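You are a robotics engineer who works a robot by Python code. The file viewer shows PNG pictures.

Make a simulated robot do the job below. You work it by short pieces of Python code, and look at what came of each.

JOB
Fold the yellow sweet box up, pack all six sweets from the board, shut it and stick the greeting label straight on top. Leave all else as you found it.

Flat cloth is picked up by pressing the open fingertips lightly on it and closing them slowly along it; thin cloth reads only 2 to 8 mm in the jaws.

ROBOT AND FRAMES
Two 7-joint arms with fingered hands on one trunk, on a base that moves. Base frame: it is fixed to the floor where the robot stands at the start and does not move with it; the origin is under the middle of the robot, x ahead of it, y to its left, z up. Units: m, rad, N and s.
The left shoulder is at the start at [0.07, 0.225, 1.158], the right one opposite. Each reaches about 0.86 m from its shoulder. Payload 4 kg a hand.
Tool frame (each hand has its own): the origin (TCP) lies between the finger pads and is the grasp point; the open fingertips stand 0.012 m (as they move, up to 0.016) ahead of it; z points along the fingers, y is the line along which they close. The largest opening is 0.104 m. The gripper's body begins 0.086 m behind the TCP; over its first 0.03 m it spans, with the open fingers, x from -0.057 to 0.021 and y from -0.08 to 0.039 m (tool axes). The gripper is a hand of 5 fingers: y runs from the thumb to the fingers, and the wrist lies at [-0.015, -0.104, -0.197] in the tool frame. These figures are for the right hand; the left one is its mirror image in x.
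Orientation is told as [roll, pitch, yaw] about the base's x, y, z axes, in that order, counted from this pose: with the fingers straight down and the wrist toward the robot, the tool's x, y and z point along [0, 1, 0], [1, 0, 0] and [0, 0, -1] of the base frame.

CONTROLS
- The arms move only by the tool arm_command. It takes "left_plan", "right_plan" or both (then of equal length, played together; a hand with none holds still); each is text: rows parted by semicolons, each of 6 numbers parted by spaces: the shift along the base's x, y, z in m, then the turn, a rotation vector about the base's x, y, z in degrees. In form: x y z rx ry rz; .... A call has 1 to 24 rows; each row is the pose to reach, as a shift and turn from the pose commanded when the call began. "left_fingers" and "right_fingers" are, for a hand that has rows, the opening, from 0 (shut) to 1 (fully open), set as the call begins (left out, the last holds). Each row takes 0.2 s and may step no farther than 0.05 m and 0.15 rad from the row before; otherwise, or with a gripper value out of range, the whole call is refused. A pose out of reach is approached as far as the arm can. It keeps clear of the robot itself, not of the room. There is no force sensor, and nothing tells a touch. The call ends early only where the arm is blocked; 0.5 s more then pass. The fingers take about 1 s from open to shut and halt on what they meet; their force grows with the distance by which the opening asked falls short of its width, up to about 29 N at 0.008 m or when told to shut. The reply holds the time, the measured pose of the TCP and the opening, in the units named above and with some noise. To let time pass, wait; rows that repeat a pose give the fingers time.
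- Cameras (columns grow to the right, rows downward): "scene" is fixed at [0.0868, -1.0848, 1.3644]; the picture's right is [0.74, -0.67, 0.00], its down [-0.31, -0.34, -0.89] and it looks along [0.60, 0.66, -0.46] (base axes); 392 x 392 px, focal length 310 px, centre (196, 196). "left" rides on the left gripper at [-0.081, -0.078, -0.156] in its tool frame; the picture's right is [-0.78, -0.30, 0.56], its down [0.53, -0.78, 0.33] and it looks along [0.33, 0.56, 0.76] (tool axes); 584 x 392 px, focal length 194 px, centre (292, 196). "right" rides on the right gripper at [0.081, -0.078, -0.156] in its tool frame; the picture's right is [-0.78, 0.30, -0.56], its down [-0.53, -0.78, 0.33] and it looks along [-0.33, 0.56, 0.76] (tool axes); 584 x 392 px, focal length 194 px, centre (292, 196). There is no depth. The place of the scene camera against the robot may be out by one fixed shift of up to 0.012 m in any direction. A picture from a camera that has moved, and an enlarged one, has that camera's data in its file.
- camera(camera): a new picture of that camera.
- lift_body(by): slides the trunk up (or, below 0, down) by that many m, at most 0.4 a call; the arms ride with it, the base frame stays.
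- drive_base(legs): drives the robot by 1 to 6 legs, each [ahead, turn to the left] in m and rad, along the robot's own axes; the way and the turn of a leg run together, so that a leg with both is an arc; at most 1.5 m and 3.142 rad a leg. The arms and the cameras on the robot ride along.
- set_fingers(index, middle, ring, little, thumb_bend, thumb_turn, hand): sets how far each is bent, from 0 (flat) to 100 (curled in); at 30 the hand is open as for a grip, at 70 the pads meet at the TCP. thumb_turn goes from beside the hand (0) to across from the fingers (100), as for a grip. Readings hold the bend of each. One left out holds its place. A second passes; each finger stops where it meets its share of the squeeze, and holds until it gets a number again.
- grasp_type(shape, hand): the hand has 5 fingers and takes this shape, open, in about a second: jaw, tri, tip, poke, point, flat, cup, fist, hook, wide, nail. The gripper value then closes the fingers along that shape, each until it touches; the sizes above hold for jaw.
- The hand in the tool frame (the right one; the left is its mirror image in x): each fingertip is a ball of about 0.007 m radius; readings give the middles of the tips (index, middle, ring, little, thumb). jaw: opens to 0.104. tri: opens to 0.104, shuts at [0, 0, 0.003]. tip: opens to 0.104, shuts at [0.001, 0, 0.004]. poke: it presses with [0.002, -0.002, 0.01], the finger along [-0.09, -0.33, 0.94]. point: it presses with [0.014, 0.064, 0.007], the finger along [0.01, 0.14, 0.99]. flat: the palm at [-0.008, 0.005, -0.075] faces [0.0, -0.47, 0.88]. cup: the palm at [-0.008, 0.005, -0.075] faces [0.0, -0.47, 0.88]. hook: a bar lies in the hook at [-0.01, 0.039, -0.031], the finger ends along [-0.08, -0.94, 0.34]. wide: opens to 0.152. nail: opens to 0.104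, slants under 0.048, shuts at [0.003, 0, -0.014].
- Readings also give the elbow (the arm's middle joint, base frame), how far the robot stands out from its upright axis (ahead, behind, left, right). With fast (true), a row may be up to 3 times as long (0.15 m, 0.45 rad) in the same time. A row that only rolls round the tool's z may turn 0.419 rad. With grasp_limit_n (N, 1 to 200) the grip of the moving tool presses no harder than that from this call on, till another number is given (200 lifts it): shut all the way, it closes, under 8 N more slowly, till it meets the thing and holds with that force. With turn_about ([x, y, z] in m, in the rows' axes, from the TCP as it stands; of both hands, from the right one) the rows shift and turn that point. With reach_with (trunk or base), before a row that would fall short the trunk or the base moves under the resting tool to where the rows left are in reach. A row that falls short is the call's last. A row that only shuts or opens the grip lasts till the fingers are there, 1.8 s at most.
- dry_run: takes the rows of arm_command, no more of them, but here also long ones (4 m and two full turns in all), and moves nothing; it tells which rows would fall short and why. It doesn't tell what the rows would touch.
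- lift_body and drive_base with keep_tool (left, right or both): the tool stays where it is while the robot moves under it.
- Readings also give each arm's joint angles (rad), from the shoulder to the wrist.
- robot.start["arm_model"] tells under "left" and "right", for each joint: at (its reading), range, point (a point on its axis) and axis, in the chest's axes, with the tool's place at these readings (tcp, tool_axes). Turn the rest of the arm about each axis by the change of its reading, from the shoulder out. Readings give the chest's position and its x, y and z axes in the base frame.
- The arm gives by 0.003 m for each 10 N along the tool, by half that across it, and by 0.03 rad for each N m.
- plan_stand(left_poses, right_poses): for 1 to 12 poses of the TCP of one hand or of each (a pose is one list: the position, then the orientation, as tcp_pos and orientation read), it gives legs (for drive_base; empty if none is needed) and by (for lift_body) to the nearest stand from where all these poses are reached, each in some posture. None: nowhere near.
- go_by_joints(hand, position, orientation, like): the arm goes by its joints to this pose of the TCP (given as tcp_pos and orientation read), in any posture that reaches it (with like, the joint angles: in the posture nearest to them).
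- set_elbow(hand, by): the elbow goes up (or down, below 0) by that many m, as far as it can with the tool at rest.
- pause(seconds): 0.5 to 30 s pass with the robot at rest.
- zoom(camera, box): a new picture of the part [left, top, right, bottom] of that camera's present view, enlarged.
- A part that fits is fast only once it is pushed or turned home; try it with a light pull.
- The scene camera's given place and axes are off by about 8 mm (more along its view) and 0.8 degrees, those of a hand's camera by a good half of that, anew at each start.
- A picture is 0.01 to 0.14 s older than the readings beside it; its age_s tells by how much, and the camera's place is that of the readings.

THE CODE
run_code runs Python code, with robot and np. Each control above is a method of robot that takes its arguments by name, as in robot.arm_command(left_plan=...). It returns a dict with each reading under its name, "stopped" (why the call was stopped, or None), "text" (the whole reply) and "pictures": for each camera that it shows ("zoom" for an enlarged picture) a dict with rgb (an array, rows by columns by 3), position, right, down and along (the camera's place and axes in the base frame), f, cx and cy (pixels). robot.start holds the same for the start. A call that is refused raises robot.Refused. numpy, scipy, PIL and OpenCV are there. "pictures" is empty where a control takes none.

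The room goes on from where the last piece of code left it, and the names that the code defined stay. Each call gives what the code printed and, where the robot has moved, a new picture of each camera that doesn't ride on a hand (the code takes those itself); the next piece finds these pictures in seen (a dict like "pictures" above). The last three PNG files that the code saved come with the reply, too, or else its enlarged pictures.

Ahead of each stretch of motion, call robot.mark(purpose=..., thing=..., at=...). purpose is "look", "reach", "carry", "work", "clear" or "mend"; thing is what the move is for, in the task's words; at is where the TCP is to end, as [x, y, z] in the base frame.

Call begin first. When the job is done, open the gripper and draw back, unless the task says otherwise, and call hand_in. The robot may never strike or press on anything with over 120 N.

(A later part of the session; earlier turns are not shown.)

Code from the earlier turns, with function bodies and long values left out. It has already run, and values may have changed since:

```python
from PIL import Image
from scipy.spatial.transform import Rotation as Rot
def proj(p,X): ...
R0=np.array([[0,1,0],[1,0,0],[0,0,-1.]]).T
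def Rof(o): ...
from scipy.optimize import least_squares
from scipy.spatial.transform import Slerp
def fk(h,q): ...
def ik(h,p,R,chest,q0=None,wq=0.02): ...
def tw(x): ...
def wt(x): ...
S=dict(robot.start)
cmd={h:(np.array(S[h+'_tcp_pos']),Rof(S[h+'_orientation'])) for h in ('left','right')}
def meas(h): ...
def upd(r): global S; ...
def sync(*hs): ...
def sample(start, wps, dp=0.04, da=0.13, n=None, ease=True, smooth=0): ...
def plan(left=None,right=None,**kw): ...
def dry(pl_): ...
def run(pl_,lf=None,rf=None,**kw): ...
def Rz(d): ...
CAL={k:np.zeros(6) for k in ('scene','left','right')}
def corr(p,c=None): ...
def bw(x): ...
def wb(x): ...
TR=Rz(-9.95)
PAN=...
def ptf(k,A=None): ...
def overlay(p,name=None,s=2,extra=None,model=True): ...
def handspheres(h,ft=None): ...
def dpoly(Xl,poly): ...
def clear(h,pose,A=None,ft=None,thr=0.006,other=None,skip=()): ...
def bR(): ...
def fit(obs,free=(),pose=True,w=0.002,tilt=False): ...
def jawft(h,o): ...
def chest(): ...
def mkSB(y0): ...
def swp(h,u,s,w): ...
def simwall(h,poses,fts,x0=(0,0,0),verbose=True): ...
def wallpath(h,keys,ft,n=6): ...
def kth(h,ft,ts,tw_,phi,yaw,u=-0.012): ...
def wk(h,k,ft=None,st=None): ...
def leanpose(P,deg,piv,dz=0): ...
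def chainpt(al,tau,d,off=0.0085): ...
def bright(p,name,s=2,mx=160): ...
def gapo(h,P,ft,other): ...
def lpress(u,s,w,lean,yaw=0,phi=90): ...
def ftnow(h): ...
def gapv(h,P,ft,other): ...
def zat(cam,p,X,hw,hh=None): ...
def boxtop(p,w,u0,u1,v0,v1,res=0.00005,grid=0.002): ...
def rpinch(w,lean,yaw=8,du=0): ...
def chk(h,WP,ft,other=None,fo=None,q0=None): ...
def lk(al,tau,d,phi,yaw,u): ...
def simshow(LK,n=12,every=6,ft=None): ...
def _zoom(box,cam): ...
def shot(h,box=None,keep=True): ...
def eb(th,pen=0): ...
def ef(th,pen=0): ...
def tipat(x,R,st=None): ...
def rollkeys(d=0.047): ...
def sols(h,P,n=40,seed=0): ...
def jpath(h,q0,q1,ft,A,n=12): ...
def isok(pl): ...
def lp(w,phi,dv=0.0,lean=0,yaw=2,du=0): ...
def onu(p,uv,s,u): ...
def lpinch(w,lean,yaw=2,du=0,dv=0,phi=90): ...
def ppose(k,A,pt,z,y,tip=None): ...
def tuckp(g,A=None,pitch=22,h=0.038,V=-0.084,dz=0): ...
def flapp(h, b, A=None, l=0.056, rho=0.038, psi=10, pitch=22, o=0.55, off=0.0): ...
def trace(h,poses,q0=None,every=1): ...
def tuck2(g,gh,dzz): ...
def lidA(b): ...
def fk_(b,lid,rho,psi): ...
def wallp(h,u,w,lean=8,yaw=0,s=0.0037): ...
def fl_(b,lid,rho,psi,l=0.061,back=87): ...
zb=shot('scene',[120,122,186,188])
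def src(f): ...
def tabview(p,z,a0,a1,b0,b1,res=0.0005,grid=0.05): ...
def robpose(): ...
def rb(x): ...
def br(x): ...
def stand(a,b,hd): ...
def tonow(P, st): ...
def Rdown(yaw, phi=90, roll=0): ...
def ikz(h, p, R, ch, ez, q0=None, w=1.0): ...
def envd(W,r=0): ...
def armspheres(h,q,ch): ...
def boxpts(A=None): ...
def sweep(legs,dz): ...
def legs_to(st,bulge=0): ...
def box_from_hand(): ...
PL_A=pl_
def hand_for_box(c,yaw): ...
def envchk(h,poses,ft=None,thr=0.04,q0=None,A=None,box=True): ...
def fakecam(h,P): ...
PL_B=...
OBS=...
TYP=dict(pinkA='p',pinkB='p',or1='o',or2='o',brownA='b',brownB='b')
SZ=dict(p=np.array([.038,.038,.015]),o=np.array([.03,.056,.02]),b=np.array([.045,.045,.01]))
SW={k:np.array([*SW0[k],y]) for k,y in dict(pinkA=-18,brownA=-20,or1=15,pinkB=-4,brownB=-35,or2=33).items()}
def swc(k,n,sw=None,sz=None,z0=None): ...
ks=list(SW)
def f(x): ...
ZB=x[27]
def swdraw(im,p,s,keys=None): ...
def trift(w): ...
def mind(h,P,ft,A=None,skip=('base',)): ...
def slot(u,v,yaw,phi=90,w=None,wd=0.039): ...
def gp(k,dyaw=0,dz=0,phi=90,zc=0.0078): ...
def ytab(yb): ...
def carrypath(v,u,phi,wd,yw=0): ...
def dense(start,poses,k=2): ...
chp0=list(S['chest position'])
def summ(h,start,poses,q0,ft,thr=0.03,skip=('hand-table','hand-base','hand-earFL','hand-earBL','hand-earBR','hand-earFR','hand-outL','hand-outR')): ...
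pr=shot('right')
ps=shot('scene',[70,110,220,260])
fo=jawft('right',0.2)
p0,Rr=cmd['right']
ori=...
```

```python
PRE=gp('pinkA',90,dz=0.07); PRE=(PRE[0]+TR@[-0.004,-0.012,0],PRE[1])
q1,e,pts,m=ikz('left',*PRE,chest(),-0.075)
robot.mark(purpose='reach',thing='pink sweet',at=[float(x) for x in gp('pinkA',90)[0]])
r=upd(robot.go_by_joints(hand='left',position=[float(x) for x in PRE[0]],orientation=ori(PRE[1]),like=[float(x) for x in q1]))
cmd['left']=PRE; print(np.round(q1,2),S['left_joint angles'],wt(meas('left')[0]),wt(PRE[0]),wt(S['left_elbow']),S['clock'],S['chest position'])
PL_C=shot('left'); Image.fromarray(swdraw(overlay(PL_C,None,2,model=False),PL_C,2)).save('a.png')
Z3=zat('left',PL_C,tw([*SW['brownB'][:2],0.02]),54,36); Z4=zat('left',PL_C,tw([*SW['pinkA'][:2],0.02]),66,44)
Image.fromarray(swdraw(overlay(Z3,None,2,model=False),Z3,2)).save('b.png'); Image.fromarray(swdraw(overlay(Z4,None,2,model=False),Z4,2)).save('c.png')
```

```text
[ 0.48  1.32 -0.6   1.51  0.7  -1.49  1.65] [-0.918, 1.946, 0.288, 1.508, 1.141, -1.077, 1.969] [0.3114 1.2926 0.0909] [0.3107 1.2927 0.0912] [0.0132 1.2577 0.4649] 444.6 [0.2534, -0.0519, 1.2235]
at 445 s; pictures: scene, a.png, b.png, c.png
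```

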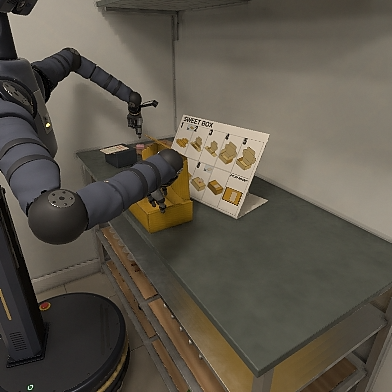

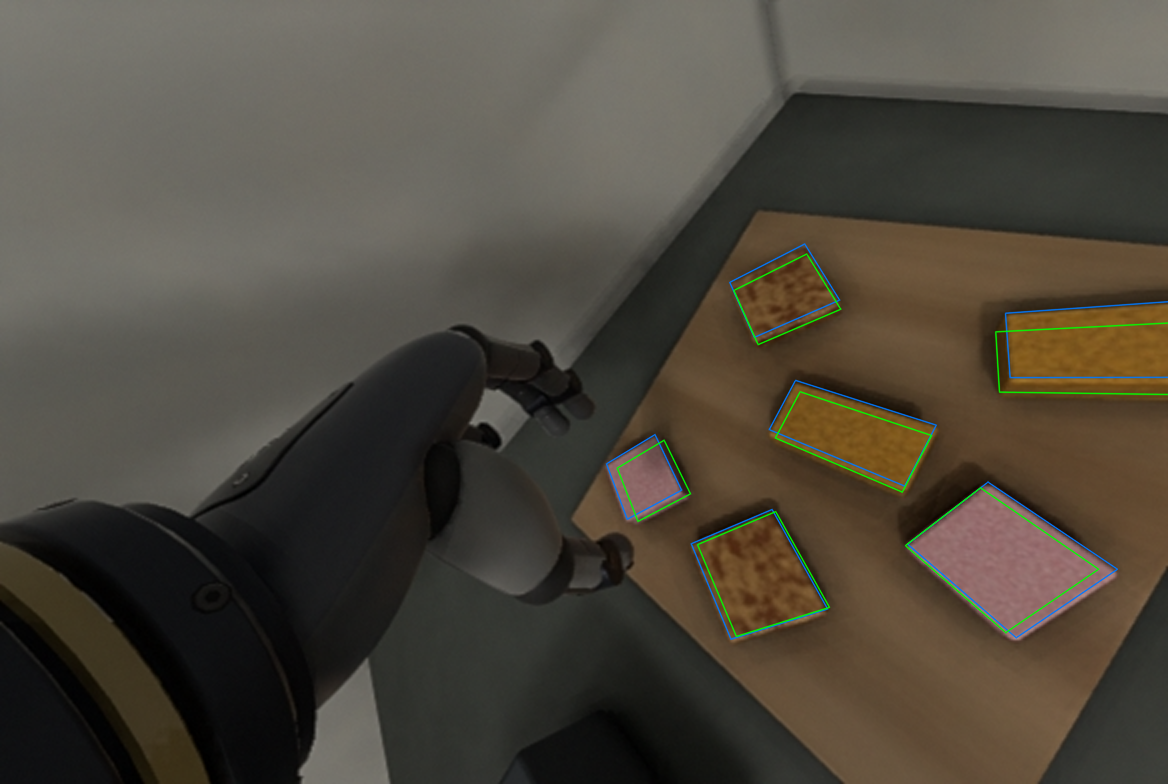

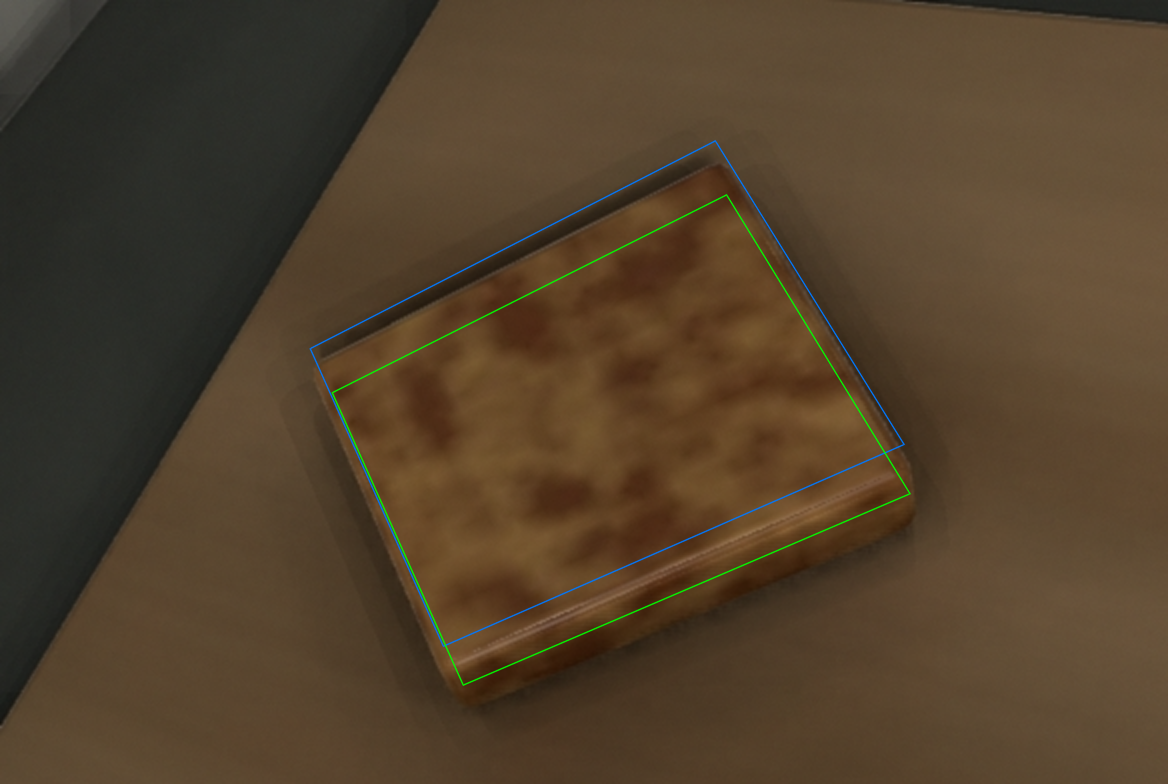

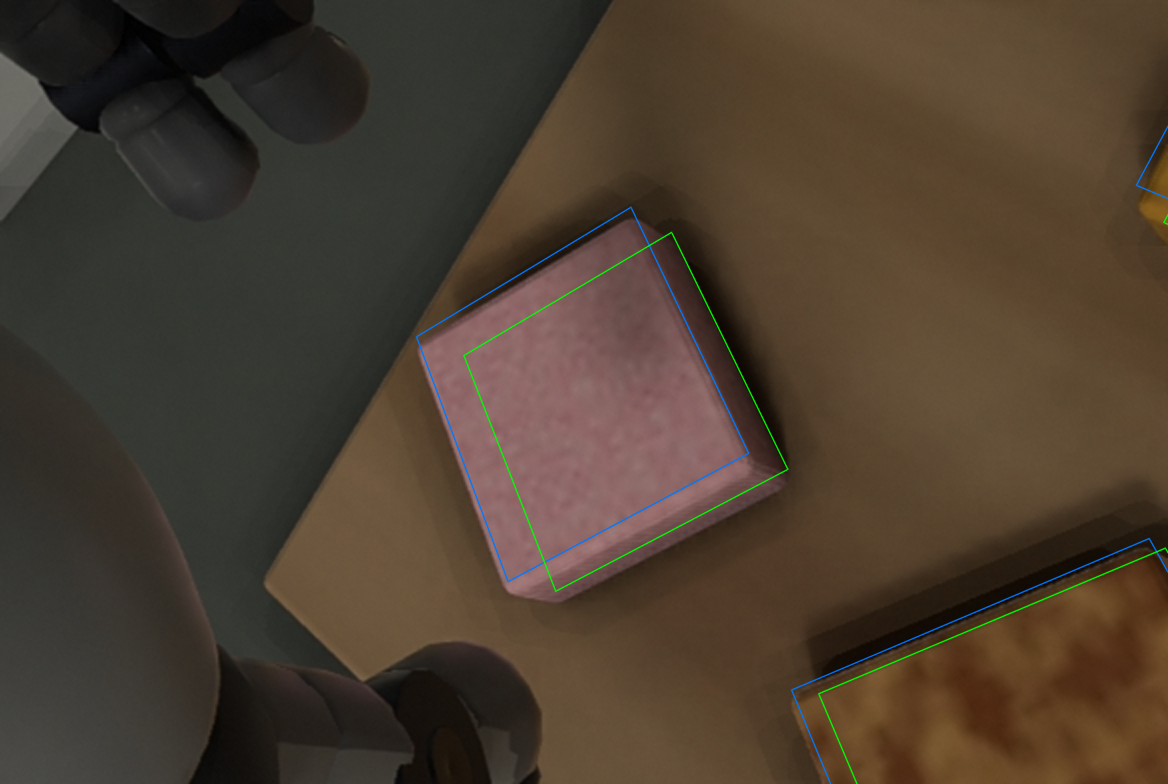

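```python
print(r['text'][:1500])
def carrypath(v,u,phi,wd,yw=0):
    SL=slot(u,v,yw,phi,wd=wd)
    return [(tw([0.32,1.15,0.105]),Rdown(25)),(tw([0.25,1.01,0.11]),Rdown(0)),(tw([0.16,0.86,0.105]),Rdown(-8)),(bw([-0.062,0.125,0.103]),Rdown(ytab(-3))),(bw([-0.045,min(v+0.03,0.06),0.100]),Rdown(ytab(yw-3),87)),
            (bw([-0.022 if u<0 else -0.012,v,0.06]),Rdown(ytab(yw),90 if u<0 else 80),0.025),SL+(0.015,)]
pl=plan(left=carrypath(-0.012,0.027,64,0.039)); dry(pl)
trace('left',pl['left'],every=2)
```

```text
clock: 444.6
left_tcp_pos: [0.9403, 0.3308, 0.9112]
left_orientation: [0.005, -0.004, 1.059]
left_gripper_width: 0.0575
left_shape: tri
left_bend: [48.0, 48.0, 95.0, 96.0, 48.0, 100.0]
left_fingertips: [[-0.0089, 0.0359, 0.0034], [0.0088, 0.0369, 0.0038], [0.025, -0.0079, -0.057], [0.0352, -0.0077, -0.0621], [-0.0001, -0.0356, 0.0032]]
left_joint angles: [-0.918, 1.946, 0.288, 1.508, 1.141, -1.077, 1.969]
left_elbow: [0.6405, 0.348, 1.2852]
right_tcp_pos: [0.5536, -0.3858, 0.9047]
right_orientation: [-0.24, -0.09, 1.48]
right_gripper_width: 0.0289
right_shape: jaw
right_bend: [60.0, 60.0, 60.0, 60.0, 59.0, 100.0]
right_fingertips: [[0.0065, 0.0199, 0.0041], [-0.0109, 0.0216, 0.004], [-0.0277, 0.0217, 0.0001], [-0.0423, 0.0227, -0.012], [-0.0004, -0.0213, 0.0033]]
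right_joint angles: [0.682, 1.047, -0.909, 1.97, 1.773, -1.121, -1.358]
right_elbow: [0.2113, -0.5879, 1.0925]
trunk travel left (down, up): [-0.718, 0.222]
robot x, y, heading: [0.2542, -0.051, -0.437]
stands out: [0.49, 0.27, 0.708, 0.581]
chest position: [0.2534, -0.0519, 1.2235]
chest axes: [[0.9052, -0.4251, -0.0002], [0.4251, 0.9052, 0.0], [0.0002, 0.0, 1.0]]
dry(28 rows): left hand would fall short: row 14, 15, 16, 17, 18, 19, 20, 21, 22, 23, 24 (row 14: joint 1, 2 at its end (1 is at the shoulder); short by 0.011 m and 0.0 rad; another posture of the arm reaches the last pose; with reach_with the robot looks for a place from which the rows are in reach)
left fingertips at the last pose, as now bent (base frame): [[0.674, -0.316, 0.857], [0.677, -0.299, 0.857], [0.617, -0.27, 0.892], [0.616, -0.258, 0.897], [0.611, -0.294, 0.826]]
0 [-0.89  1.93  0.28  1.55  1.11 -1.07  1.95] 0.0 0.0 elbow [0.64 0.35 1.29]
2 [-0.83  1.92  0.26  1.68  1.   -1.01  1.86] 0.0 0.0 elbow [0.63 0.36 1.29]
4 [-0.8   1.92  0.25  1.78  0.92 -0.92  1.75] 0.0 0.0 elbow [0.63 0.36 1.29]
6 [-0.78  1.94  0.25  1.86  0.87 -0.83  1.65] 0.0 0.0 elbow [0.63 0.36 1.3 ]
8 [-0.79  1.97  0.28  2.06  0.76 -0.84  1.66] 0.0 0.0 elbow [0.64 0.35 1.3 ]
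10 [-0.87  2.06  0.36  2.21  0.66 -0.87  1.74] 0.0 0.0 elbow [0.66 0.33 1.31]
12 [-1.02  2.23  0.51  2.33  0.61 -1.01  1.95] 0.0 0.0 elbow [0.69 0.27 1.32]
14 [-1.13  2.47  0.64  2.39  0.62 -1.14  2.16] 0.0 0.0 elbow [0.72 0.19 1.32]
16 [-1.13  2.55  0.73  2.49  0.7  -1.16  2.27] 0.025 6.6 elbow [0.72 0.17 1.33]
18 [-1.13  2.55  0.83  2.49  0.83 -1.07  2.24] 0.059 16.0 elbow [0.72 0.17 1.33]
20 [-1.13  2.55  0.88  2.45  0.78 -0.97  2.24] 0.1 22.6 elbow [0.72 0.17 1.33]
22 [-1.13  2.55  0.84  2.39  0.69 -0.88  2.27] 0.136 27.7 elbow [0.72 0.17 1.33]
24 [-1.13  2.55  0.77  2.35  0.54 -0.86  2.32] 0.159 31.0 elbow [0.72 0.17 1.33]
26 [-1.13  2.55  0.71  2.34  0.38 -0.87  2.36] 0.174 34.0 elbow [0.72 0.17 1.33]
27 [-1.13  2.55  0.69  2.33  0.34 -0.87  2.37] 0.178 34.8 elbow [0.72 0.17 1.33]
at 445 s; pictures: scene
```

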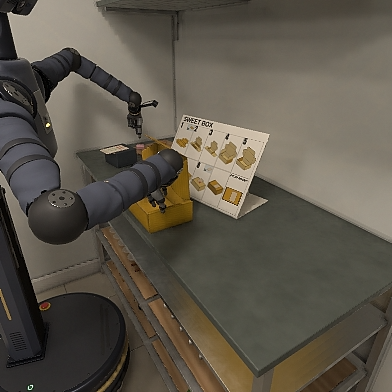

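```python
Z5=shot('left',[335,175,485,275]); Z6=shot('left',[440,130,584,226]); Z7=shot('left',[335,225,575,335])
bright(Z5,'a.png',2,150); bright(Z6,'b.png',2,150); bright(Z7,'c.png',2,150); print(np.asarray(Z7['rgb']).shape)
```

```text
(392, 584, 3)
at 445 s; pictures: a.png, b.png, c.png
```

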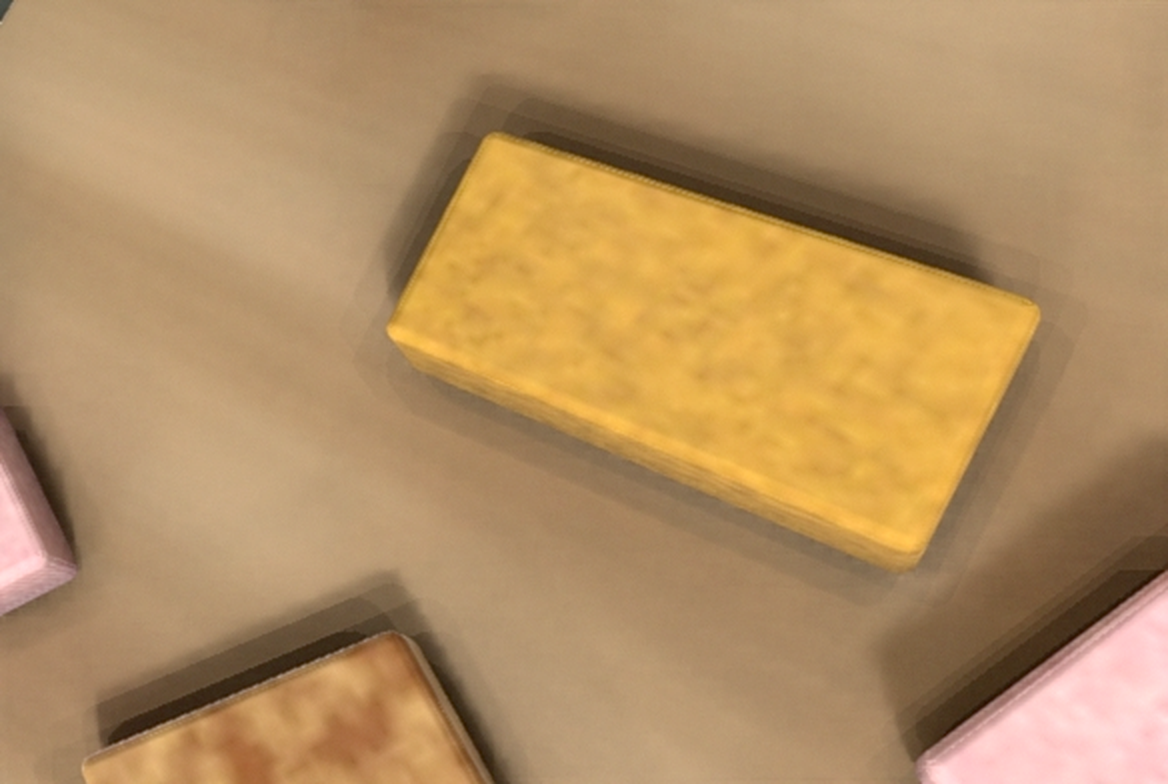

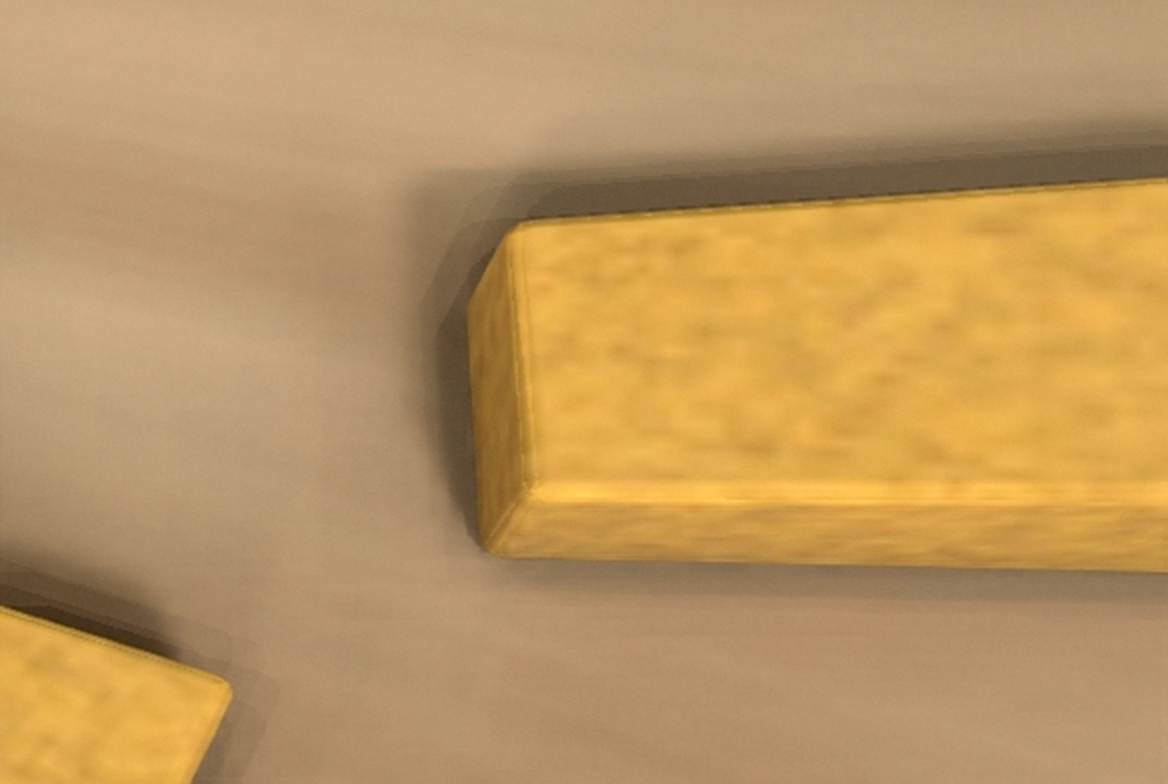

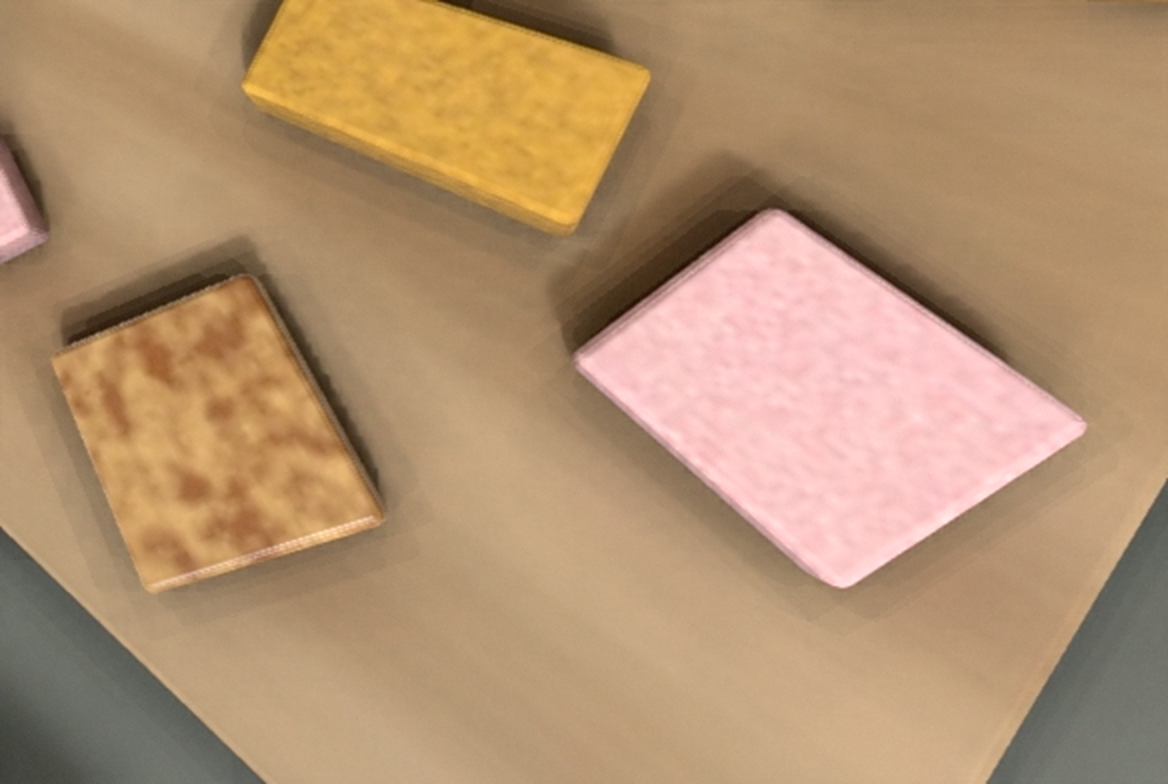

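```python
def addobs(k,p,s,top=(),bot=()):
    c=corr(p); d={}
    for lv,L in (('t',top),('b',bot)):
        for uv in L:
            n=min(('FL','FR','BR','BL'),key=lambda n:np.linalg.norm(proj(c,swc(k,n+lv))*s-uv)); d[n+lv]=uv
    OBS[k].append((p,s,d))
addobs('brownB',Z3,2,[(721,161),(911,470),(452,668),(311,366)],[(914,524),(470,710)])
addobs('pinkA',Z4,2,[(633,215),(754,471),(506,596),(417,345)],[(790,483),(556,605)])
addobs('or1',Z5,2,[(491,130),(1043,307),(918,556),(386,331)],[(412,369),(908,574)])
addobs('or2',Z6,2,[(514,221),(527,497)],[(467,305),(484,556)])
addobs('pinkB',Z7,2,[(776,206),(1089,426),(843,591),(577,359)])
addobs('brownA',Z7,2,[(248,272),(382,519),(149,594),(51,356)])
def refit():
    global ZB
    def f(x):
        res=[]; sz={t:x[18+3*i:21+3*i] for i,t in enumerate('pob')}; z0=x[27]
        def add(p,s,uv,X):
            c=corr(p) if p['cam']=='scene' else corr(p,CAL['left']+np.r_[0,0,0,x[33:36]]); X=X+(x[28:31] if p['cam']=='scene' else 0); d=(X-c['position'])@c['along']; w=0.5 if p is PL_A else 1
            res.extend((proj(c,X)-np.array(uv)/s)*d/c['f']*1000*w)
        for i,k in enumerate(ks):
            for p,s,d in OBS[k]:
                for n,uv in d.items(): add(p,s,uv,swc(k,n,x[3*i:3*i+3],sz[TYP[k]],z0))
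        add(PL_B,2,(835,604),tw([x[31],x[32],z0])); add(zb,3,(567,657),tw([x[31],x[32],z0])); add(zb,3,(568,686),tw([x[31],x[32],0]))
        return np.r_[res,x[28:31]*300,x[33:36]*400]
    x0=np.r_[np.concatenate([SW[k] for k in ks]),SZ['p'],SZ['o'],SZ['b'],ZB,0,0,0,0.2965,1.116,0,0,0]
    s=least_squares(f,x0,loss='soft_l1',x_scale=np.where(np.abs(x0)>3,100,1)); x=s.x
    for i,k in enumerate(ks): SW[k]=x[3*i:3*i+3]; print(k,SW[k])
    for i,t in enumerate('pob'): SZ[t]=x[18+3*i:21+3*i]
    ZB=x[27]; print(SZ,ZB,x[28:],np.sqrt(np.mean(s.fun**2)),np.abs(s.fun).max())
refit()
for k in ks:
    G=gp(k,90 if k in('pinkA','brownA','brownB') else 0); wd=SZ[TYP[k]][0]; T_=np.array([wt(x) for x in G[0]+trift(wd+0.018)[[0,1,4]]@G[1].T]); out={}
    for j in ks:
        if j==k: continue
        L=(T_-[*SW[j][:2],0])@Rz(SW[j][2]); d=np.linalg.norm(np.maximum(np.abs(L[:,:2])-SZ[TYP[j]][:2]/2,0),axis=1).min()-0.008
        if d<0.02: out[j]=round(d*1000)
    print(k,out)
```

```text
pinkA [  0.3145   1.3031 -19.2745]
brownA [  0.3222   1.2263 -21.2593]
or1 [ 0.4047  1.2393 14.6803]
pinkB [ 0.3968  1.1723 -5.2073]
brownB [  0.4548   1.3178 -30.4149]
or2 [ 0.4871  1.1926 34.3608]
{'p': array([0.0388, 0.0389, 0.0145]), 'o': array([0.0306, 0.059 , 0.0179]), 'b': array([0.0468, 0.0468, 0.0102])} 0.009707646780997307 [ 0.0004 -0.0017 -0.0011  0.2965  1.1149  0.0011  0.002  -0.0042] 0.5295096694078375 2.7308944398867134
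pinkA {'brownA': 6}
brownA {'pinkA': 3}
or1 {'brownA': 16}
pinkB {}
brownB {'or1': 18}
or2 {}
at 445 s; pictures: none, as the robot has not moved
```

```python
G=gp('pinkA',90,zc=0.0085); p0,Rr=cmd['right']
RW=[(p0+bR()@[-0.004,-0.012,0.014],Rr),(p0+bR()@[-0.01,-0.06,0.02],Rr),(p0+bR()@[-0.01,-0.115,0.015],Rr)]
pl=plan(left=[(G[0]+[0,0,0.03],G[1],0.02),G+(0.012,)],right=RW)
ok,t=isok(pl); print(ok,t,len(pl['left']))
print([clear('right',P,None,None,thr=0.006) for P in pl['right']])
def grip(h='left',n=5):
    return run({h:[cmd[h]]},**{('lf' if h=='left' else 'rf'):0.0},grasp_limit_n=n)
if ok:
    robot.mark(purpose='reach',thing='pink sweet',at=[float(x) for x in G[0]])
    run(pl,lf=0.53)
    t0=S['clock']; pb=shot('left',[225,165,375,315])
    grip(); print(S['clock']-t0,S['left_fingertips'],S['left_bend'])
    pa=shot('left',[225,165,375,315]); bright(pb,'a.png',2,150); bright(pa,'b.png',2,150)
    print(ftnow('left')[1])
```

```text
True every row is in reach 6
['', '', '', '', '', '']
left T [0.3149 1.3022 0.022 ] err mm [ 0.4 -0.9  0.5] deg 0.18 w 0.0545 q [-1.16  2.15  0.13  1.36  1.28 -0.76  2.13]
right T [0.042  0.4043 0.0991] err mm [ 0.4 -1.2 -0.7] deg 0.0 w 0.0289 q [ 0.65  1.22 -0.8   1.78  2.02 -1.26 -1.69]
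left T [0.3149 1.3023 0.0221] err mm [ 0.4 -0.8  0.6] deg 0.18 w 0.0375 q [-1.16  2.15  0.13  1.36  1.28 -0.76  2.13]
0.8999999999999773 [[-0.0095, 0.0247, 0.0039], [0.009, 0.025, 0.0042], [0.0248, -0.0069, -0.056], [0.0357, -0.0074, -0.0608], [0.0005, -0.0278, 0.0029]] [56.0, 56.0, 95.0, 96.0, 55.0, 100.0]
[[-0.0088  0.0248  0.0038]
 [ 0.0086  0.0253  0.0038]
 [ 0.0251 -0.0068 -0.0552]
 [ 0.0357 -0.0082 -0.0612]
 [-0.0006 -0.028   0.0028]]
at 448 s; pictures: scene, a.png, b.png
```

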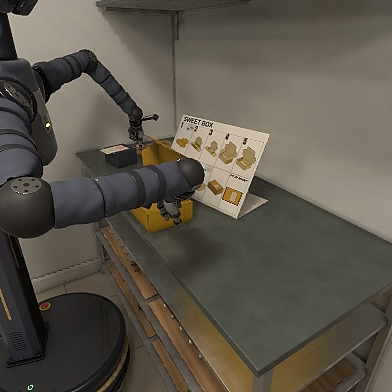

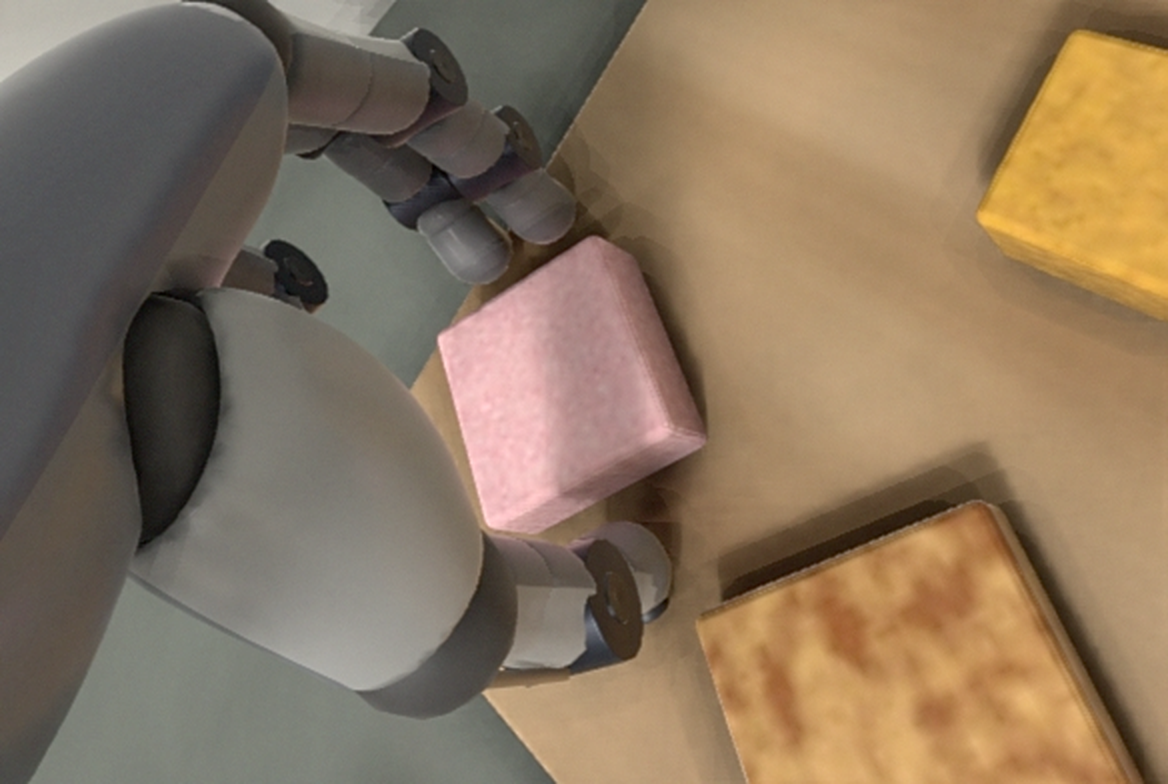

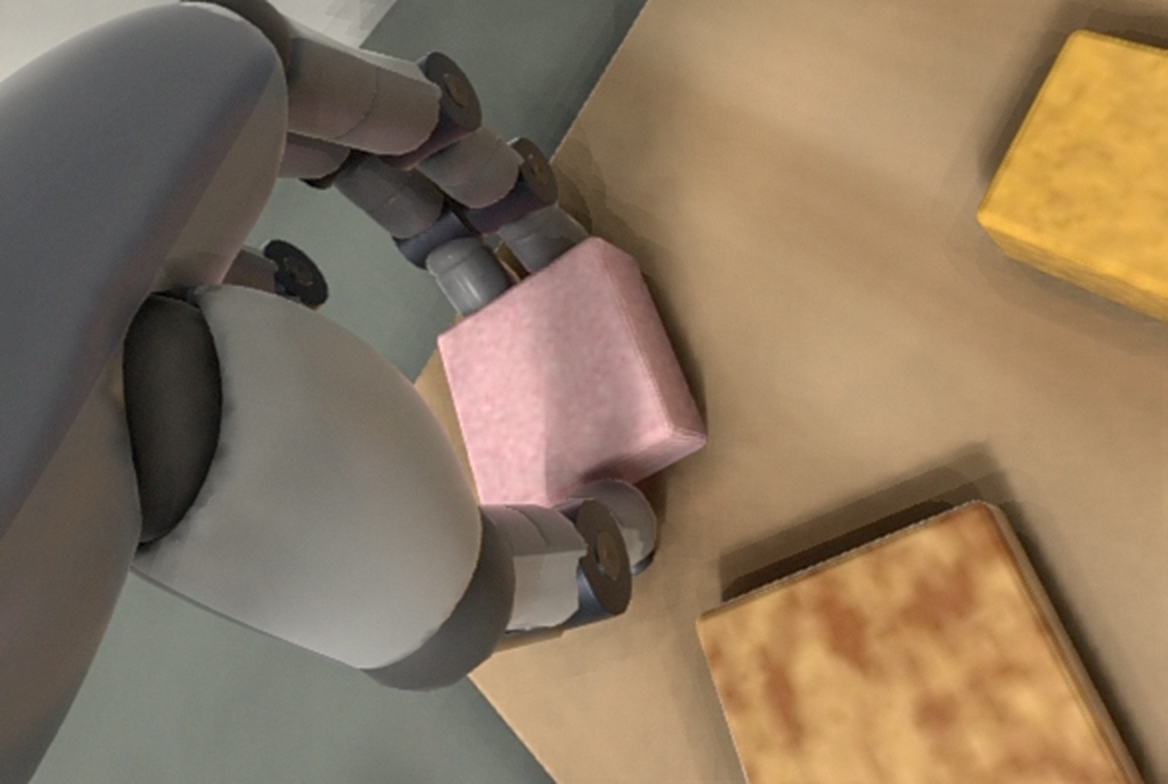

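```python
G=cmd['left']
L1_=(G[0]+[0,0,0.035],G[1],0.018); L2_=(tw([0.325,1.225,0.125]),Rdown(50))
pl=plan(left=[L1_,L2_]); print(isok(pl),len(pl['left']))
qa=summ('left',G,pl['left'],S['left_joint angles'],None); print(np.round(qa,2))
cp,cR=chest()
def jsim(qa,qb,ft=None,n=12,show=False):
    best={}; N,X,r=handspheres('left',ft); tr=[]
    for t in np.linspace(0,1,n):
        q=qa+(qb-qa)*t; a,R_,pts=fk('left',q); Xa,ra=armspheres('left',q,chest()); W=np.r_[cp+cR@a+X@(cR@R_).T,Xa]; rr=np.r_[r,ra-0.008]
        d=envd(W,rr); Xb=wb(W); d['box']=min((dpoly((Xb-ptf(k)[1])@ptf(k)[0],PAN[k][3])-rr).min() for k in PAN); tr.append(np.round(wt(cp+cR@a),2).tolist())
        for k,v in d.items(): best[k]=min(best.get(k,1),v)
    print('    ',{k:round(v*1000) for k,v in best.items()},tr[2:-1:2])
for T_ in [(tw([0.20,0.93,0.125]),Rdown(0)),(tw([0.13,0.84,0.125]),Rdown(-8)),(tw([0.08,0.81,0.125]),Rdown(-8))]:
    print(wt(T_[0]))
    for ez in (0.0,-0.08,-0.16):
        qb,e,pts,m=ikz('left',*T_,chest(),ez); print('  ',ez,np.round(qb,2),round(m,2),np.round(wt(pts[3]),2)); jsim(qa,qb)
    q=ik('left',*T_,chest(),qa); print('   same branch',np.round(q[0],2),round(q[1],3))
```

```text
(True, 'every row is in reach') 6
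  n6 q1 -1.13..-0.71 q2 2.21..2.27 q3min -0.10 q4 1.37..1.68 q6min -0.74 q7max 2.15 emax 0.000 elbowz 0.47..0.55 {}
[-0.71  2.27 -0.1   1.68  1.22 -0.71  1.97]
[0.2   0.93  0.125]
   0.0 [ 1.62  1.16 -1.95  2.34  0.68 -1.31  1.65] 0.17 [0.05 1.24 0.4 ]
     {'card': 62, 'disp': -9, 'wall': 57, 'table': 23, 'box': 98} [[0.25, 1.3, 0.13], [0.19, 1.27, 0.08], [0.18, 1.17, 0.04], [0.19, 1.05, 0.05], [0.2, 0.96, 0.1]]
   -0.08 [ 0.95  1.16 -1.2   2.34  0.62 -1.48  1.42] 0.17 [0.02 1.25 0.32]
     {'card': 62, 'disp': -8, 'wall': 60, 'table': 40, 'box': 98} [[0.26, 1.27, 0.12], [0.21, 1.26, 0.09], [0.19, 1.18, 0.06], [0.19, 1.08, 0.06], [0.2, 0.98, 0.1]]
   -0.16 [ 0.49  0.99 -0.66  2.34  0.52 -1.64  1.18] 0.17 [-0.    1.23  0.24]
     {'card': 62, 'disp': -8, 'wall': 62, 'table': 36, 'box': 98} [[0.26, 1.26, 0.11], [0.22, 1.23, 0.08], [0.2, 1.17, 0.05], [0.19, 1.08, 0.06], [0.2, 0.98, 0.09]]
   same branch [-0.84  2.43  0.32  2.34  0.66 -0.92  2.18] 0.0
[0.13  0.84  0.125]
   0.0 [ 1.6   0.83 -1.96  2.46  0.66 -1.5   1.89] 0.05 [0.11 1.16 0.4 ]
     {'card': 61, 'disp': -11, 'wall': 60, 'table': -8, 'box': 55} [[0.23, 1.29, 0.1], [0.17, 1.22, 0.04], [0.15, 1.08, 0.01], [0.15, 0.94, 0.04], [0.13, 0.86, 0.1]]
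   -0.08 [ 1.2   0.88 -1.54  2.46  0.58 -1.66  1.66] 0.05 [0.09 1.17 0.32]
     {'card': 63, 'disp': -10, 'wall': 60, 'table': -3, 'box': 60} [[0.23, 1.28, 0.1], [0.17, 1.23, 0.05], [0.15, 1.12, 0.02], [0.15, 0.99, 0.03], [0.14, 0.88, 0.09]]
   -0.16 [ 0.8   0.81 -1.12  2.46  0.46 -1.81  1.41] 0.05 [0.06 1.17 0.24]
     {'card': 66, 'disp': -11, 'wall': 61, 'table': -5, 'box': 63} [[0.24, 1.27, 0.1], [0.17, 1.23, 0.04], [0.15, 1.13, 0.01], [0.14, 1.01, 0.03], [0.14, 0.89, 0.09]]
   same branch [-1.11  2.55  0.72  2.46  0.71 -1.23  2.22] 0.0
[0.08  0.81  0.125]
   0.0 [ 1.59  0.6  -1.96  2.49  0.73 -1.66  2.1 ] 0.02 [0.14 1.09 0.4 ]
     {'card': 73, 'disp': -14, 'wall': 60, 'table': -8, 'box': 32} [[0.22, 1.28, 0.09], [0.15, 1.19, 0.01], [0.13, 1.02, -0.01], [0.11, 0.88, 0.04], [0.08, 0.81, 0.09]]
   -0.08 [ 1.27  0.66 -1.66  2.49  0.62 -1.83  1.88] 0.02 [0.13 1.11 0.32]
     {'card': 77, 'disp': -14, 'wall': 62, 'table': -8, 'box': 40} [[0.22, 1.28, 0.09], [0.15, 1.21, 0.02], [0.12, 1.07, -0.01], [0.11, 0.93, 0.02], [0.09, 0.83, 0.09]]
   -0.16 [ 0.93  0.64 -1.33  2.49  0.46 -1.98  1.61] 0.02 [0.09 1.11 0.24]
     {'card': 82, 'disp': -14, 'wall': 62, 'table': -8, 'box': 40} [[0.22, 1.28, 0.08], [0.14, 1.22, 0.02], [0.11, 1.1, -0.01], [0.11, 0.96, 0.01], [0.09, 0.85, 0.08]]
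   same branch [-1.13  2.55  0.82  2.49  0.82 -1.21  2.19] 0.02
at 448 s; pictures: scene
```

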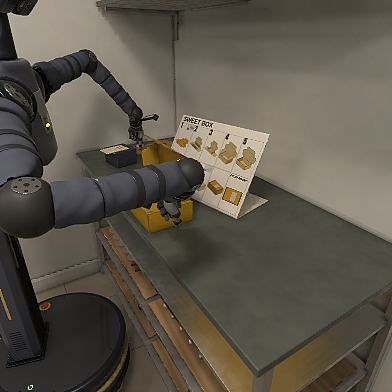

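```python
def swivel(h,P,q,by):
    q=np.array(q); ch=chest(); z0=(ch[1].T@(ik(h,*P,ch,q)[3][3]-ch[0]))[2]
    for t in np.linspace(0,1,12)[1:]: q=ikz(h,*P,ch,z0+by*t,q0=q)[0]
    return q
q0=np.array(S['left_joint angles'])
for T_ in [(tw([0.24,1.26,0.125]),Rdown(0)),(tw([0.22,1.25,0.125]),Rdown(-15)),(tw([0.20,1.24,0.13]),Rdown(-20)),(tw([0.24,1.28,0.125]),Rdown(-15))]:
    poses=sample(G,[L1_,(tw([0.30,1.29,0.115]),Rdown(45)),T_]); print(wt(T_[0]),isok({'left':poses}))
    qa=summ('left',G,poses,q0,None,thr=0.05); print('   ',np.round(qa,2),np.round(wt(ik('left',*T_,chest(),qa)[3][3]),2))
    for by in (-0.05,-0.09):
        qb=swivel('left',T_,qa,by); print('   by',by,np.round(qb,2))
        p2=sample(T_,[(tw([0.235,1.08,0.125]),Rdown(-10))]+carrypath(-0.012,0.027,64,0.039)[2:]); summ('left',T_,p2,qb,None,thr=0.06,skip=[ 'hand-'+k for k in PAN]+['hand-table'])
```

```text
[0.24  1.26  0.125] (True, 'every row is in reach')
  n13 q1 -1.13..-0.16 q2 2.13..2.21 q3min -0.76 q4 1.37..1.82 q6min -0.73 q7max 2.15 emax 0.000 elbowz 0.47..0.56 {'hand-disp': (48, 10)}
    [-0.16  2.13 -0.76  1.82  0.62 -0.01  1.56] [-0.06  1.26  0.56]
   by -0.05 [ 0.26  1.96 -0.92  1.82  1.44 -0.27  0.54]
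  n24 q1 0.27..1.24 q2 -0.06..1.95 q3min -2.04 q4 1.72..2.45 q6min -1.99 q7max 2.19 emax 0.000 elbowz 0.18..0.51 {'hand-card': (48, 10), 'hand-disp': (40, 1), 'arm-disp': (49, 12), 'arm-wall': (59, 4), 'arm-front': (29, 23), 'arm-tuck': (49, 20), 'arm-flapL': (42, 23)}
   by -0.09 [ 0.66  1.88 -1.17  1.82  1.39 -0.44  0.47]
  n24 q1 0.66..1.24 q2 -0.06..1.87 q3min -2.04 q4 1.72..2.45 q6min -1.99 q7max 2.19 emax 0.000 elbowz 0.22..0.47 {'hand-card': (48, 10), 'hand-disp': (40, 1), 'arm-wall': (54, 2), 'arm-front': (29, 23), 'arm-tuck': (49, 20), 'arm-flapL': (42, 23)}
[0.22  1.25  0.125] (True, 'every row is in reach')
  n15 q1 -1.13..-0.09 q2 2.12..2.21 q3min -0.85 q4 1.37..1.82 q6min -0.74 q7max 2.15 emax 0.000 elbowz 0.47..0.56 {'hand-disp': (42, 14)}
    [-0.09  2.13 -0.85  1.81  0.5   0.19  1.44] [-0.07  1.27  0.56]
   by -0.05 [ 0.36  1.97 -1.03  1.81 -0.95  0.26  2.71]
  n24 q1 -1.13..0.28 q2 1.99..2.55 q3min -0.98 q4 1.84..2.49 q6min -1.17 q7max 2.98 emax 0.177 elbowz 0.51..0.62 {'hand-card': (49, 9), 'hand-disp': (39, 4)}
   by -0.09 [ 0.76  1.91 -1.27  1.81 -1.28  0.41  2.94]
  n24 q1 -1.13..0.58 q2 1.93..2.55 q3min -1.15 q4 1.84..2.49 q6min -1.17 q7max 2.98 emax 0.177 elbowz 0.49..0.62 {'hand-card': (49, 9), 'hand-disp': (39, 4), 'arm-wall': (59, 0)}
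[0.2  1.24 0.13] (True, 'every row is in reach')
  n16 q1 -1.13..-0.00 q2 2.13..2.22 q3min -0.93 q4 1.37..1.87 q6min -0.73 q7max 2.15 emax 0.000 elbowz 0.47..0.57 {'hand-disp': (43, 14)}
    [-0.    2.14 -0.93  1.86  0.43  0.22  1.42] [-0.09  1.27  0.57]
   by -0.05 [ 0.44  2.01 -1.11  1.86 -0.82  0.28  2.5 ]
  n24 q1 -1.13..0.37 q2 2.02..2.55 q3min -1.06 q4 1.89..2.49 q6min -1.17 q7max 2.89 emax 0.177 elbowz 0.51..0.62 {'hand-card': (48, 9), 'hand-disp': (40, 4)}
   by -0.09 [ 0.82  1.95 -1.33  1.86 -1.18  0.43  2.76]
  n24 q1 -1.13..0.78 q2 1.94..2.55 q3min -1.29 q4 1.89..2.49 q6min -1.17 q7max 2.98 emax 0.177 elbowz 0.48..0.62 {'hand-card': (48, 9), 'hand-disp': (40, 4), 'arm-wall': (55, 0)}
[0.24  1.28  0.125] (True, 'every row is in reach')
  n15 q1 -1.13..-0.24 q2 2.13..2.21 q3min -0.79 q4 1.37..1.73 q6min -0.74 q7max 2.15 emax 0.000 elbowz 0.47..0.56 {}
    [-0.24  2.13 -0.79  1.66  0.59  0.31  1.4 ] [-0.05  1.26  0.56]
   by -0.05 [ 0.23  1.95 -0.94  1.66 -0.63  0.32  2.4 ]
  n25 q1 -1.13..0.19 q2 1.96..2.55 q3min -0.91 q4 1.69..2.49 q6min -1.17 q7max 2.76 emax 0.177 elbowz 0.51..0.61 {'hand-card': (48, 10), 'hand-disp': (39, 5)}
   by -0.09 [ 0.67  1.86 -1.19  1.66 -1.06  0.45  2.71]
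  n25 q1 -1.13..0.64 q2 1.87..2.55 q3min -1.16 q4 1.69..2.49 q6min -1.17 q7max 2.98 emax 0.177 elbowz 0.47..0.62 {'hand-card': (48, 10), 'hand-disp': (39, 5), 'arm-wall': (55, 0)}
at 448 s; pictures: scene
```

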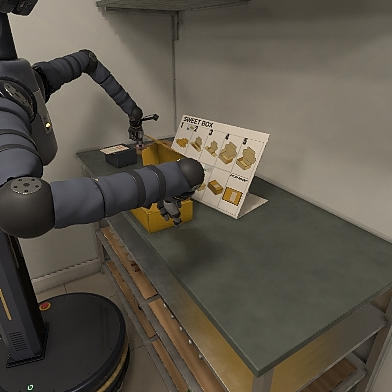

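```python
for T_ in [(tw([0.22,1.29,0.12]),Rdown(30)),(tw([0.20,1.27,0.12]),Rdown(25)),(tw([0.19,1.27,0.12]),Rdown(40)),(tw([0.23,1.28,0.115]),Rdown(20))]:
    poses=sample(G,[L1_,(tw([0.295,1.30,0.105]),Rdown(60)),T_]); print(wt(T_[0]),isok({'left':poses}))
    qa=summ('left',G,poses,q0,None,thr=0.06); print('   ',np.round(qa,2),np.round(wt(ik('left',*T_,chest(),qa)[3][3]),2))
    for by in (-0.07,-0.11,-0.15):
        qb=swivel('left',T_,qa,by); print('   by',by,np.round(qb,2))
        p2=sample(T_,[(tw([0.235,1.08,0.12]),Rdown(5))]+carrypath(-0.012,0.027,64,0.039)[2:]); summ('left',T_,p2,qb,None,thr=0.05,skip=[ 'hand-'+k for k in PAN]+['hand-table','arm-front','arm-tuck','arm-flapL','hand-card'])
```

```text
[0.22 1.29 0.12] (True, 'every row is in reach')
  n9 q1 -1.13..-0.16 q2 2.15..2.22 q3min -0.76 q4 1.37..1.92 q6min -0.73 q7max 2.15 emax 0.000 elbowz 0.47..0.57 {'hand-disp': (51, 6)}
    [-0.16  2.15 -0.76  1.92  0.66 -0.38  1.98] [-0.06  1.26  0.57]
   by -0.07 [ 0.43  1.93 -1.03  1.92  0.89 -0.64  1.44]
  n25 q1 0.44..1.24 q2 -0.06..1.93 q3min -2.04 q4 1.72..2.45 q6min -1.99 q7max 2.19 emax 0.000 elbowz 0.19..0.50 {'hand-disp': (34, 5)}
   by -0.11 [ 0.86  1.87 -1.33  1.92  0.91 -0.77  1.29]
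  n25 q1 0.86..1.24 q2 -0.06..1.87 q3min -2.04 q4 1.72..2.45 q6min -1.99 q7max 2.19 emax 0.000 elbowz 0.23..0.46 {'hand-disp': (34, 5)}
   by -0.15 [ 1.34  1.86 -1.67  1.92  0.9  -0.88  1.17]
  n25 q1 1.18..1.35 q2 -0.06..1.86 q3min -2.04 q4 1.72..2.45 q6min -1.99 q7max 2.19 emax 0.000 elbowz 0.27..0.42 {'hand-disp': (34, 5), 'arm-wall': (46, 0)}
[0.2  1.27 0.12] (True, 'every row is in reach')
  n10 q1 -1.13..-0.07 q2 2.16..2.22 q3min -0.85 q4 1.37..2.01 q6min -0.73 q7max 2.15 emax 0.000 elbowz 0.47..0.57 {'hand-disp': (43, 7)}
    [-0.07  2.16 -0.85  2.01  0.51 -0.38  2.02] [-0.08  1.26  0.57]
   by -0.07 [ 0.54  1.97 -1.14  2.01  0.83 -0.61  1.43]
  n25 q1 0.54..1.25 q2 -0.06..1.96 q3min -2.04 q4 1.72..2.45 q6min -1.99 q7max 2.19 emax 0.000 elbowz 0.20..0.50 {'hand-disp': (34, 1)}
   by -0.11 [ 0.93  1.92 -1.41  2.01  0.87 -0.73  1.26]
  n25 q1 0.93..1.25 q2 -0.06..1.91 q3min -2.04 q4 1.72..2.45 q6min -1.99 q7max 2.19 emax 0.000 elbowz 0.24..0.46 {'hand-disp': (34, 1), 'arm-wall': (50, 1)}
   by -0.15 [ 1.34  1.92 -1.69  2.01  0.88 -0.85  1.13]
  n25 q1 1.18..1.36 q2 -0.06..1.91 q3min -2.04 q4 1.72..2.45 q6min -1.99 q7max 2.19 emax 0.000 elbowz 0.27..0.42 {'hand-disp': (34, 1), 'arm-wall': (46, 0)}
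[0.19 1.27 0.12] (True, 'every row is in reach')
  n8 q1 -1.13..-0.16 q2 2.18..2.23 q3min -0.76 q4 1.37..2.07 q6min -0.72 q7max 2.19 emax 0.000 elbowz 0.47..0.58 {'hand-disp': (40, 6)}
    [-0.16  2.2  -0.76  2.07  0.64 -0.56  2.19] [-0.06  1.25  0.58]
   by -0.07 [ 0.4   1.97 -1.02  2.07  0.79 -0.81  1.75]
  n25 q1 0.38..1.25 q2 -0.06..1.96 q3min -2.04 q4 1.72..2.45 q6min -1.99 q7max 2.19 emax 0.000 elbowz 0.18..0.51 {'hand-disp': (33, 2)}
   by -0.11 [ 0.79  1.91 -1.29  2.07  0.8  -0.93  1.6 ]
  n25 q1 0.79..1.25 q2 -0.06..1.90 q3min -2.04 q4 1.72..2.45 q6min -1.99 q7max 2.19 emax 0.000 elbowz 0.23..0.47 {'hand-disp': (33, 2)}
   by -0.15 [ 1.23  1.89 -1.61  2.07  0.79 -1.03  1.48]
  n25 q1 1.12..1.25 q2 -0.06..1.88 q3min -2.04 q4 1.72..2.45 q6min -1.99 q7max 2.19 emax 0.000 elbowz 0.27..0.43 {'hand-disp': (33, 2), 'arm-wall': (46, 0)}
[0.23  1.28  0.115] (True, 'every row is in reach')
  n10 q1 -1.13..-0.15 q2 2.12..2.21 q3min -0.76 q4 1.37..1.88 q6min -0.74 q7max 2.15 emax 0.000 elbowz 0.47..0.56 {'hand-disp': (46, 7)}
    [-0.15  2.12 -0.76  1.88  0.6  -0.28  1.86] [-0.06  1.26  0.56]
   by -0.07 [ 0.48  1.91 -1.07  1.88  0.95 -0.54  1.22]
  n25 q1 0.48..1.25 q2 -0.06..1.90 q3min -2.04 q4 1.72..2.45 q6min -1.99 q7max 2.19 emax 0.000 elbowz 0.19..0.49 {'hand-disp': (31, 1)}
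   by -0.11 [ 0.94  1.85 -1.39  1.88  0.98 -0.67  1.06]
  n25 q1 0.94..1.25 q2 -0.06..1.85 q3min -2.04 q4 1.72..2.45 q6min -1.99 q7max 2.19 emax 0.000 elbowz 0.24..0.45 {'hand-disp': (31, 1), 'arm-wall': (50, 0)}
   by -0.15 [ 1.44  1.86 -1.76  1.88  0.97 -0.79  0.94]
  n25 q1 1.19..1.45 q2 -0.06..1.85 q3min -2.04 q4 1.72..2.45 q6min -1.99 q7max 2.19 emax 0.000 elbowz 0.27..0.41 {'hand-disp': (31, 1), 'arm-wall': (45, 0)}
at 448 s; pictures: scene
```

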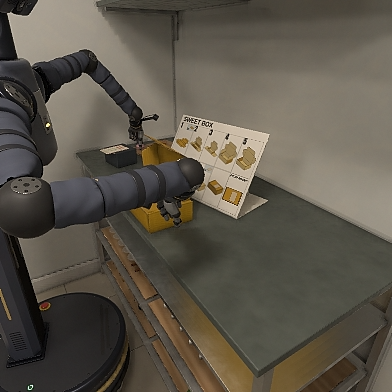

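```python
T_=(tw([0.215,1.28,0.125]),Rdown(28))
pl=plan(left=[L1_,(tw([0.295,1.30,0.105]),Rdown(60)),T_]); ok,t=isok(pl); print(ok,t)
if ok:
    robot.mark(purpose='carry',thing='pink sweet',at=[float(x) for x in slot(0.027,-0.012,0,64)[0]])
    run(pl); print(wt(S['left_elbow']),S['left_fingertips'])
    pl_=shot('left'); PL_D=pl_; bright(pl_,'a.png',2,170)
    pl=plan(left=[(tw([0.235,1.08,0.12]),Rdown(5))]+carrypath(-0.012,0.027,64,0.039)[2:]); print(isok(pl))
```

```text
True every row is in reach
left T [0.2153 1.2802 0.125 ] err mm [0.3 0.2 0. ] deg 0.19 w 0.0341 q [-0.04  2.12 -0.81  1.96  0.7  -0.43  1.85]
[-0.0752  1.2688  0.5645] [[-0.0083, 0.0243, 0.0043], [0.0097, 0.0245, 0.0044], [0.0247, -0.006, -0.0645], [0.037, -0.0061, -0.0696], [0.0004, -0.027, 0.0027]]
(True, 'every row is in reach')
at 450 s; pictures: scene, a.png
```

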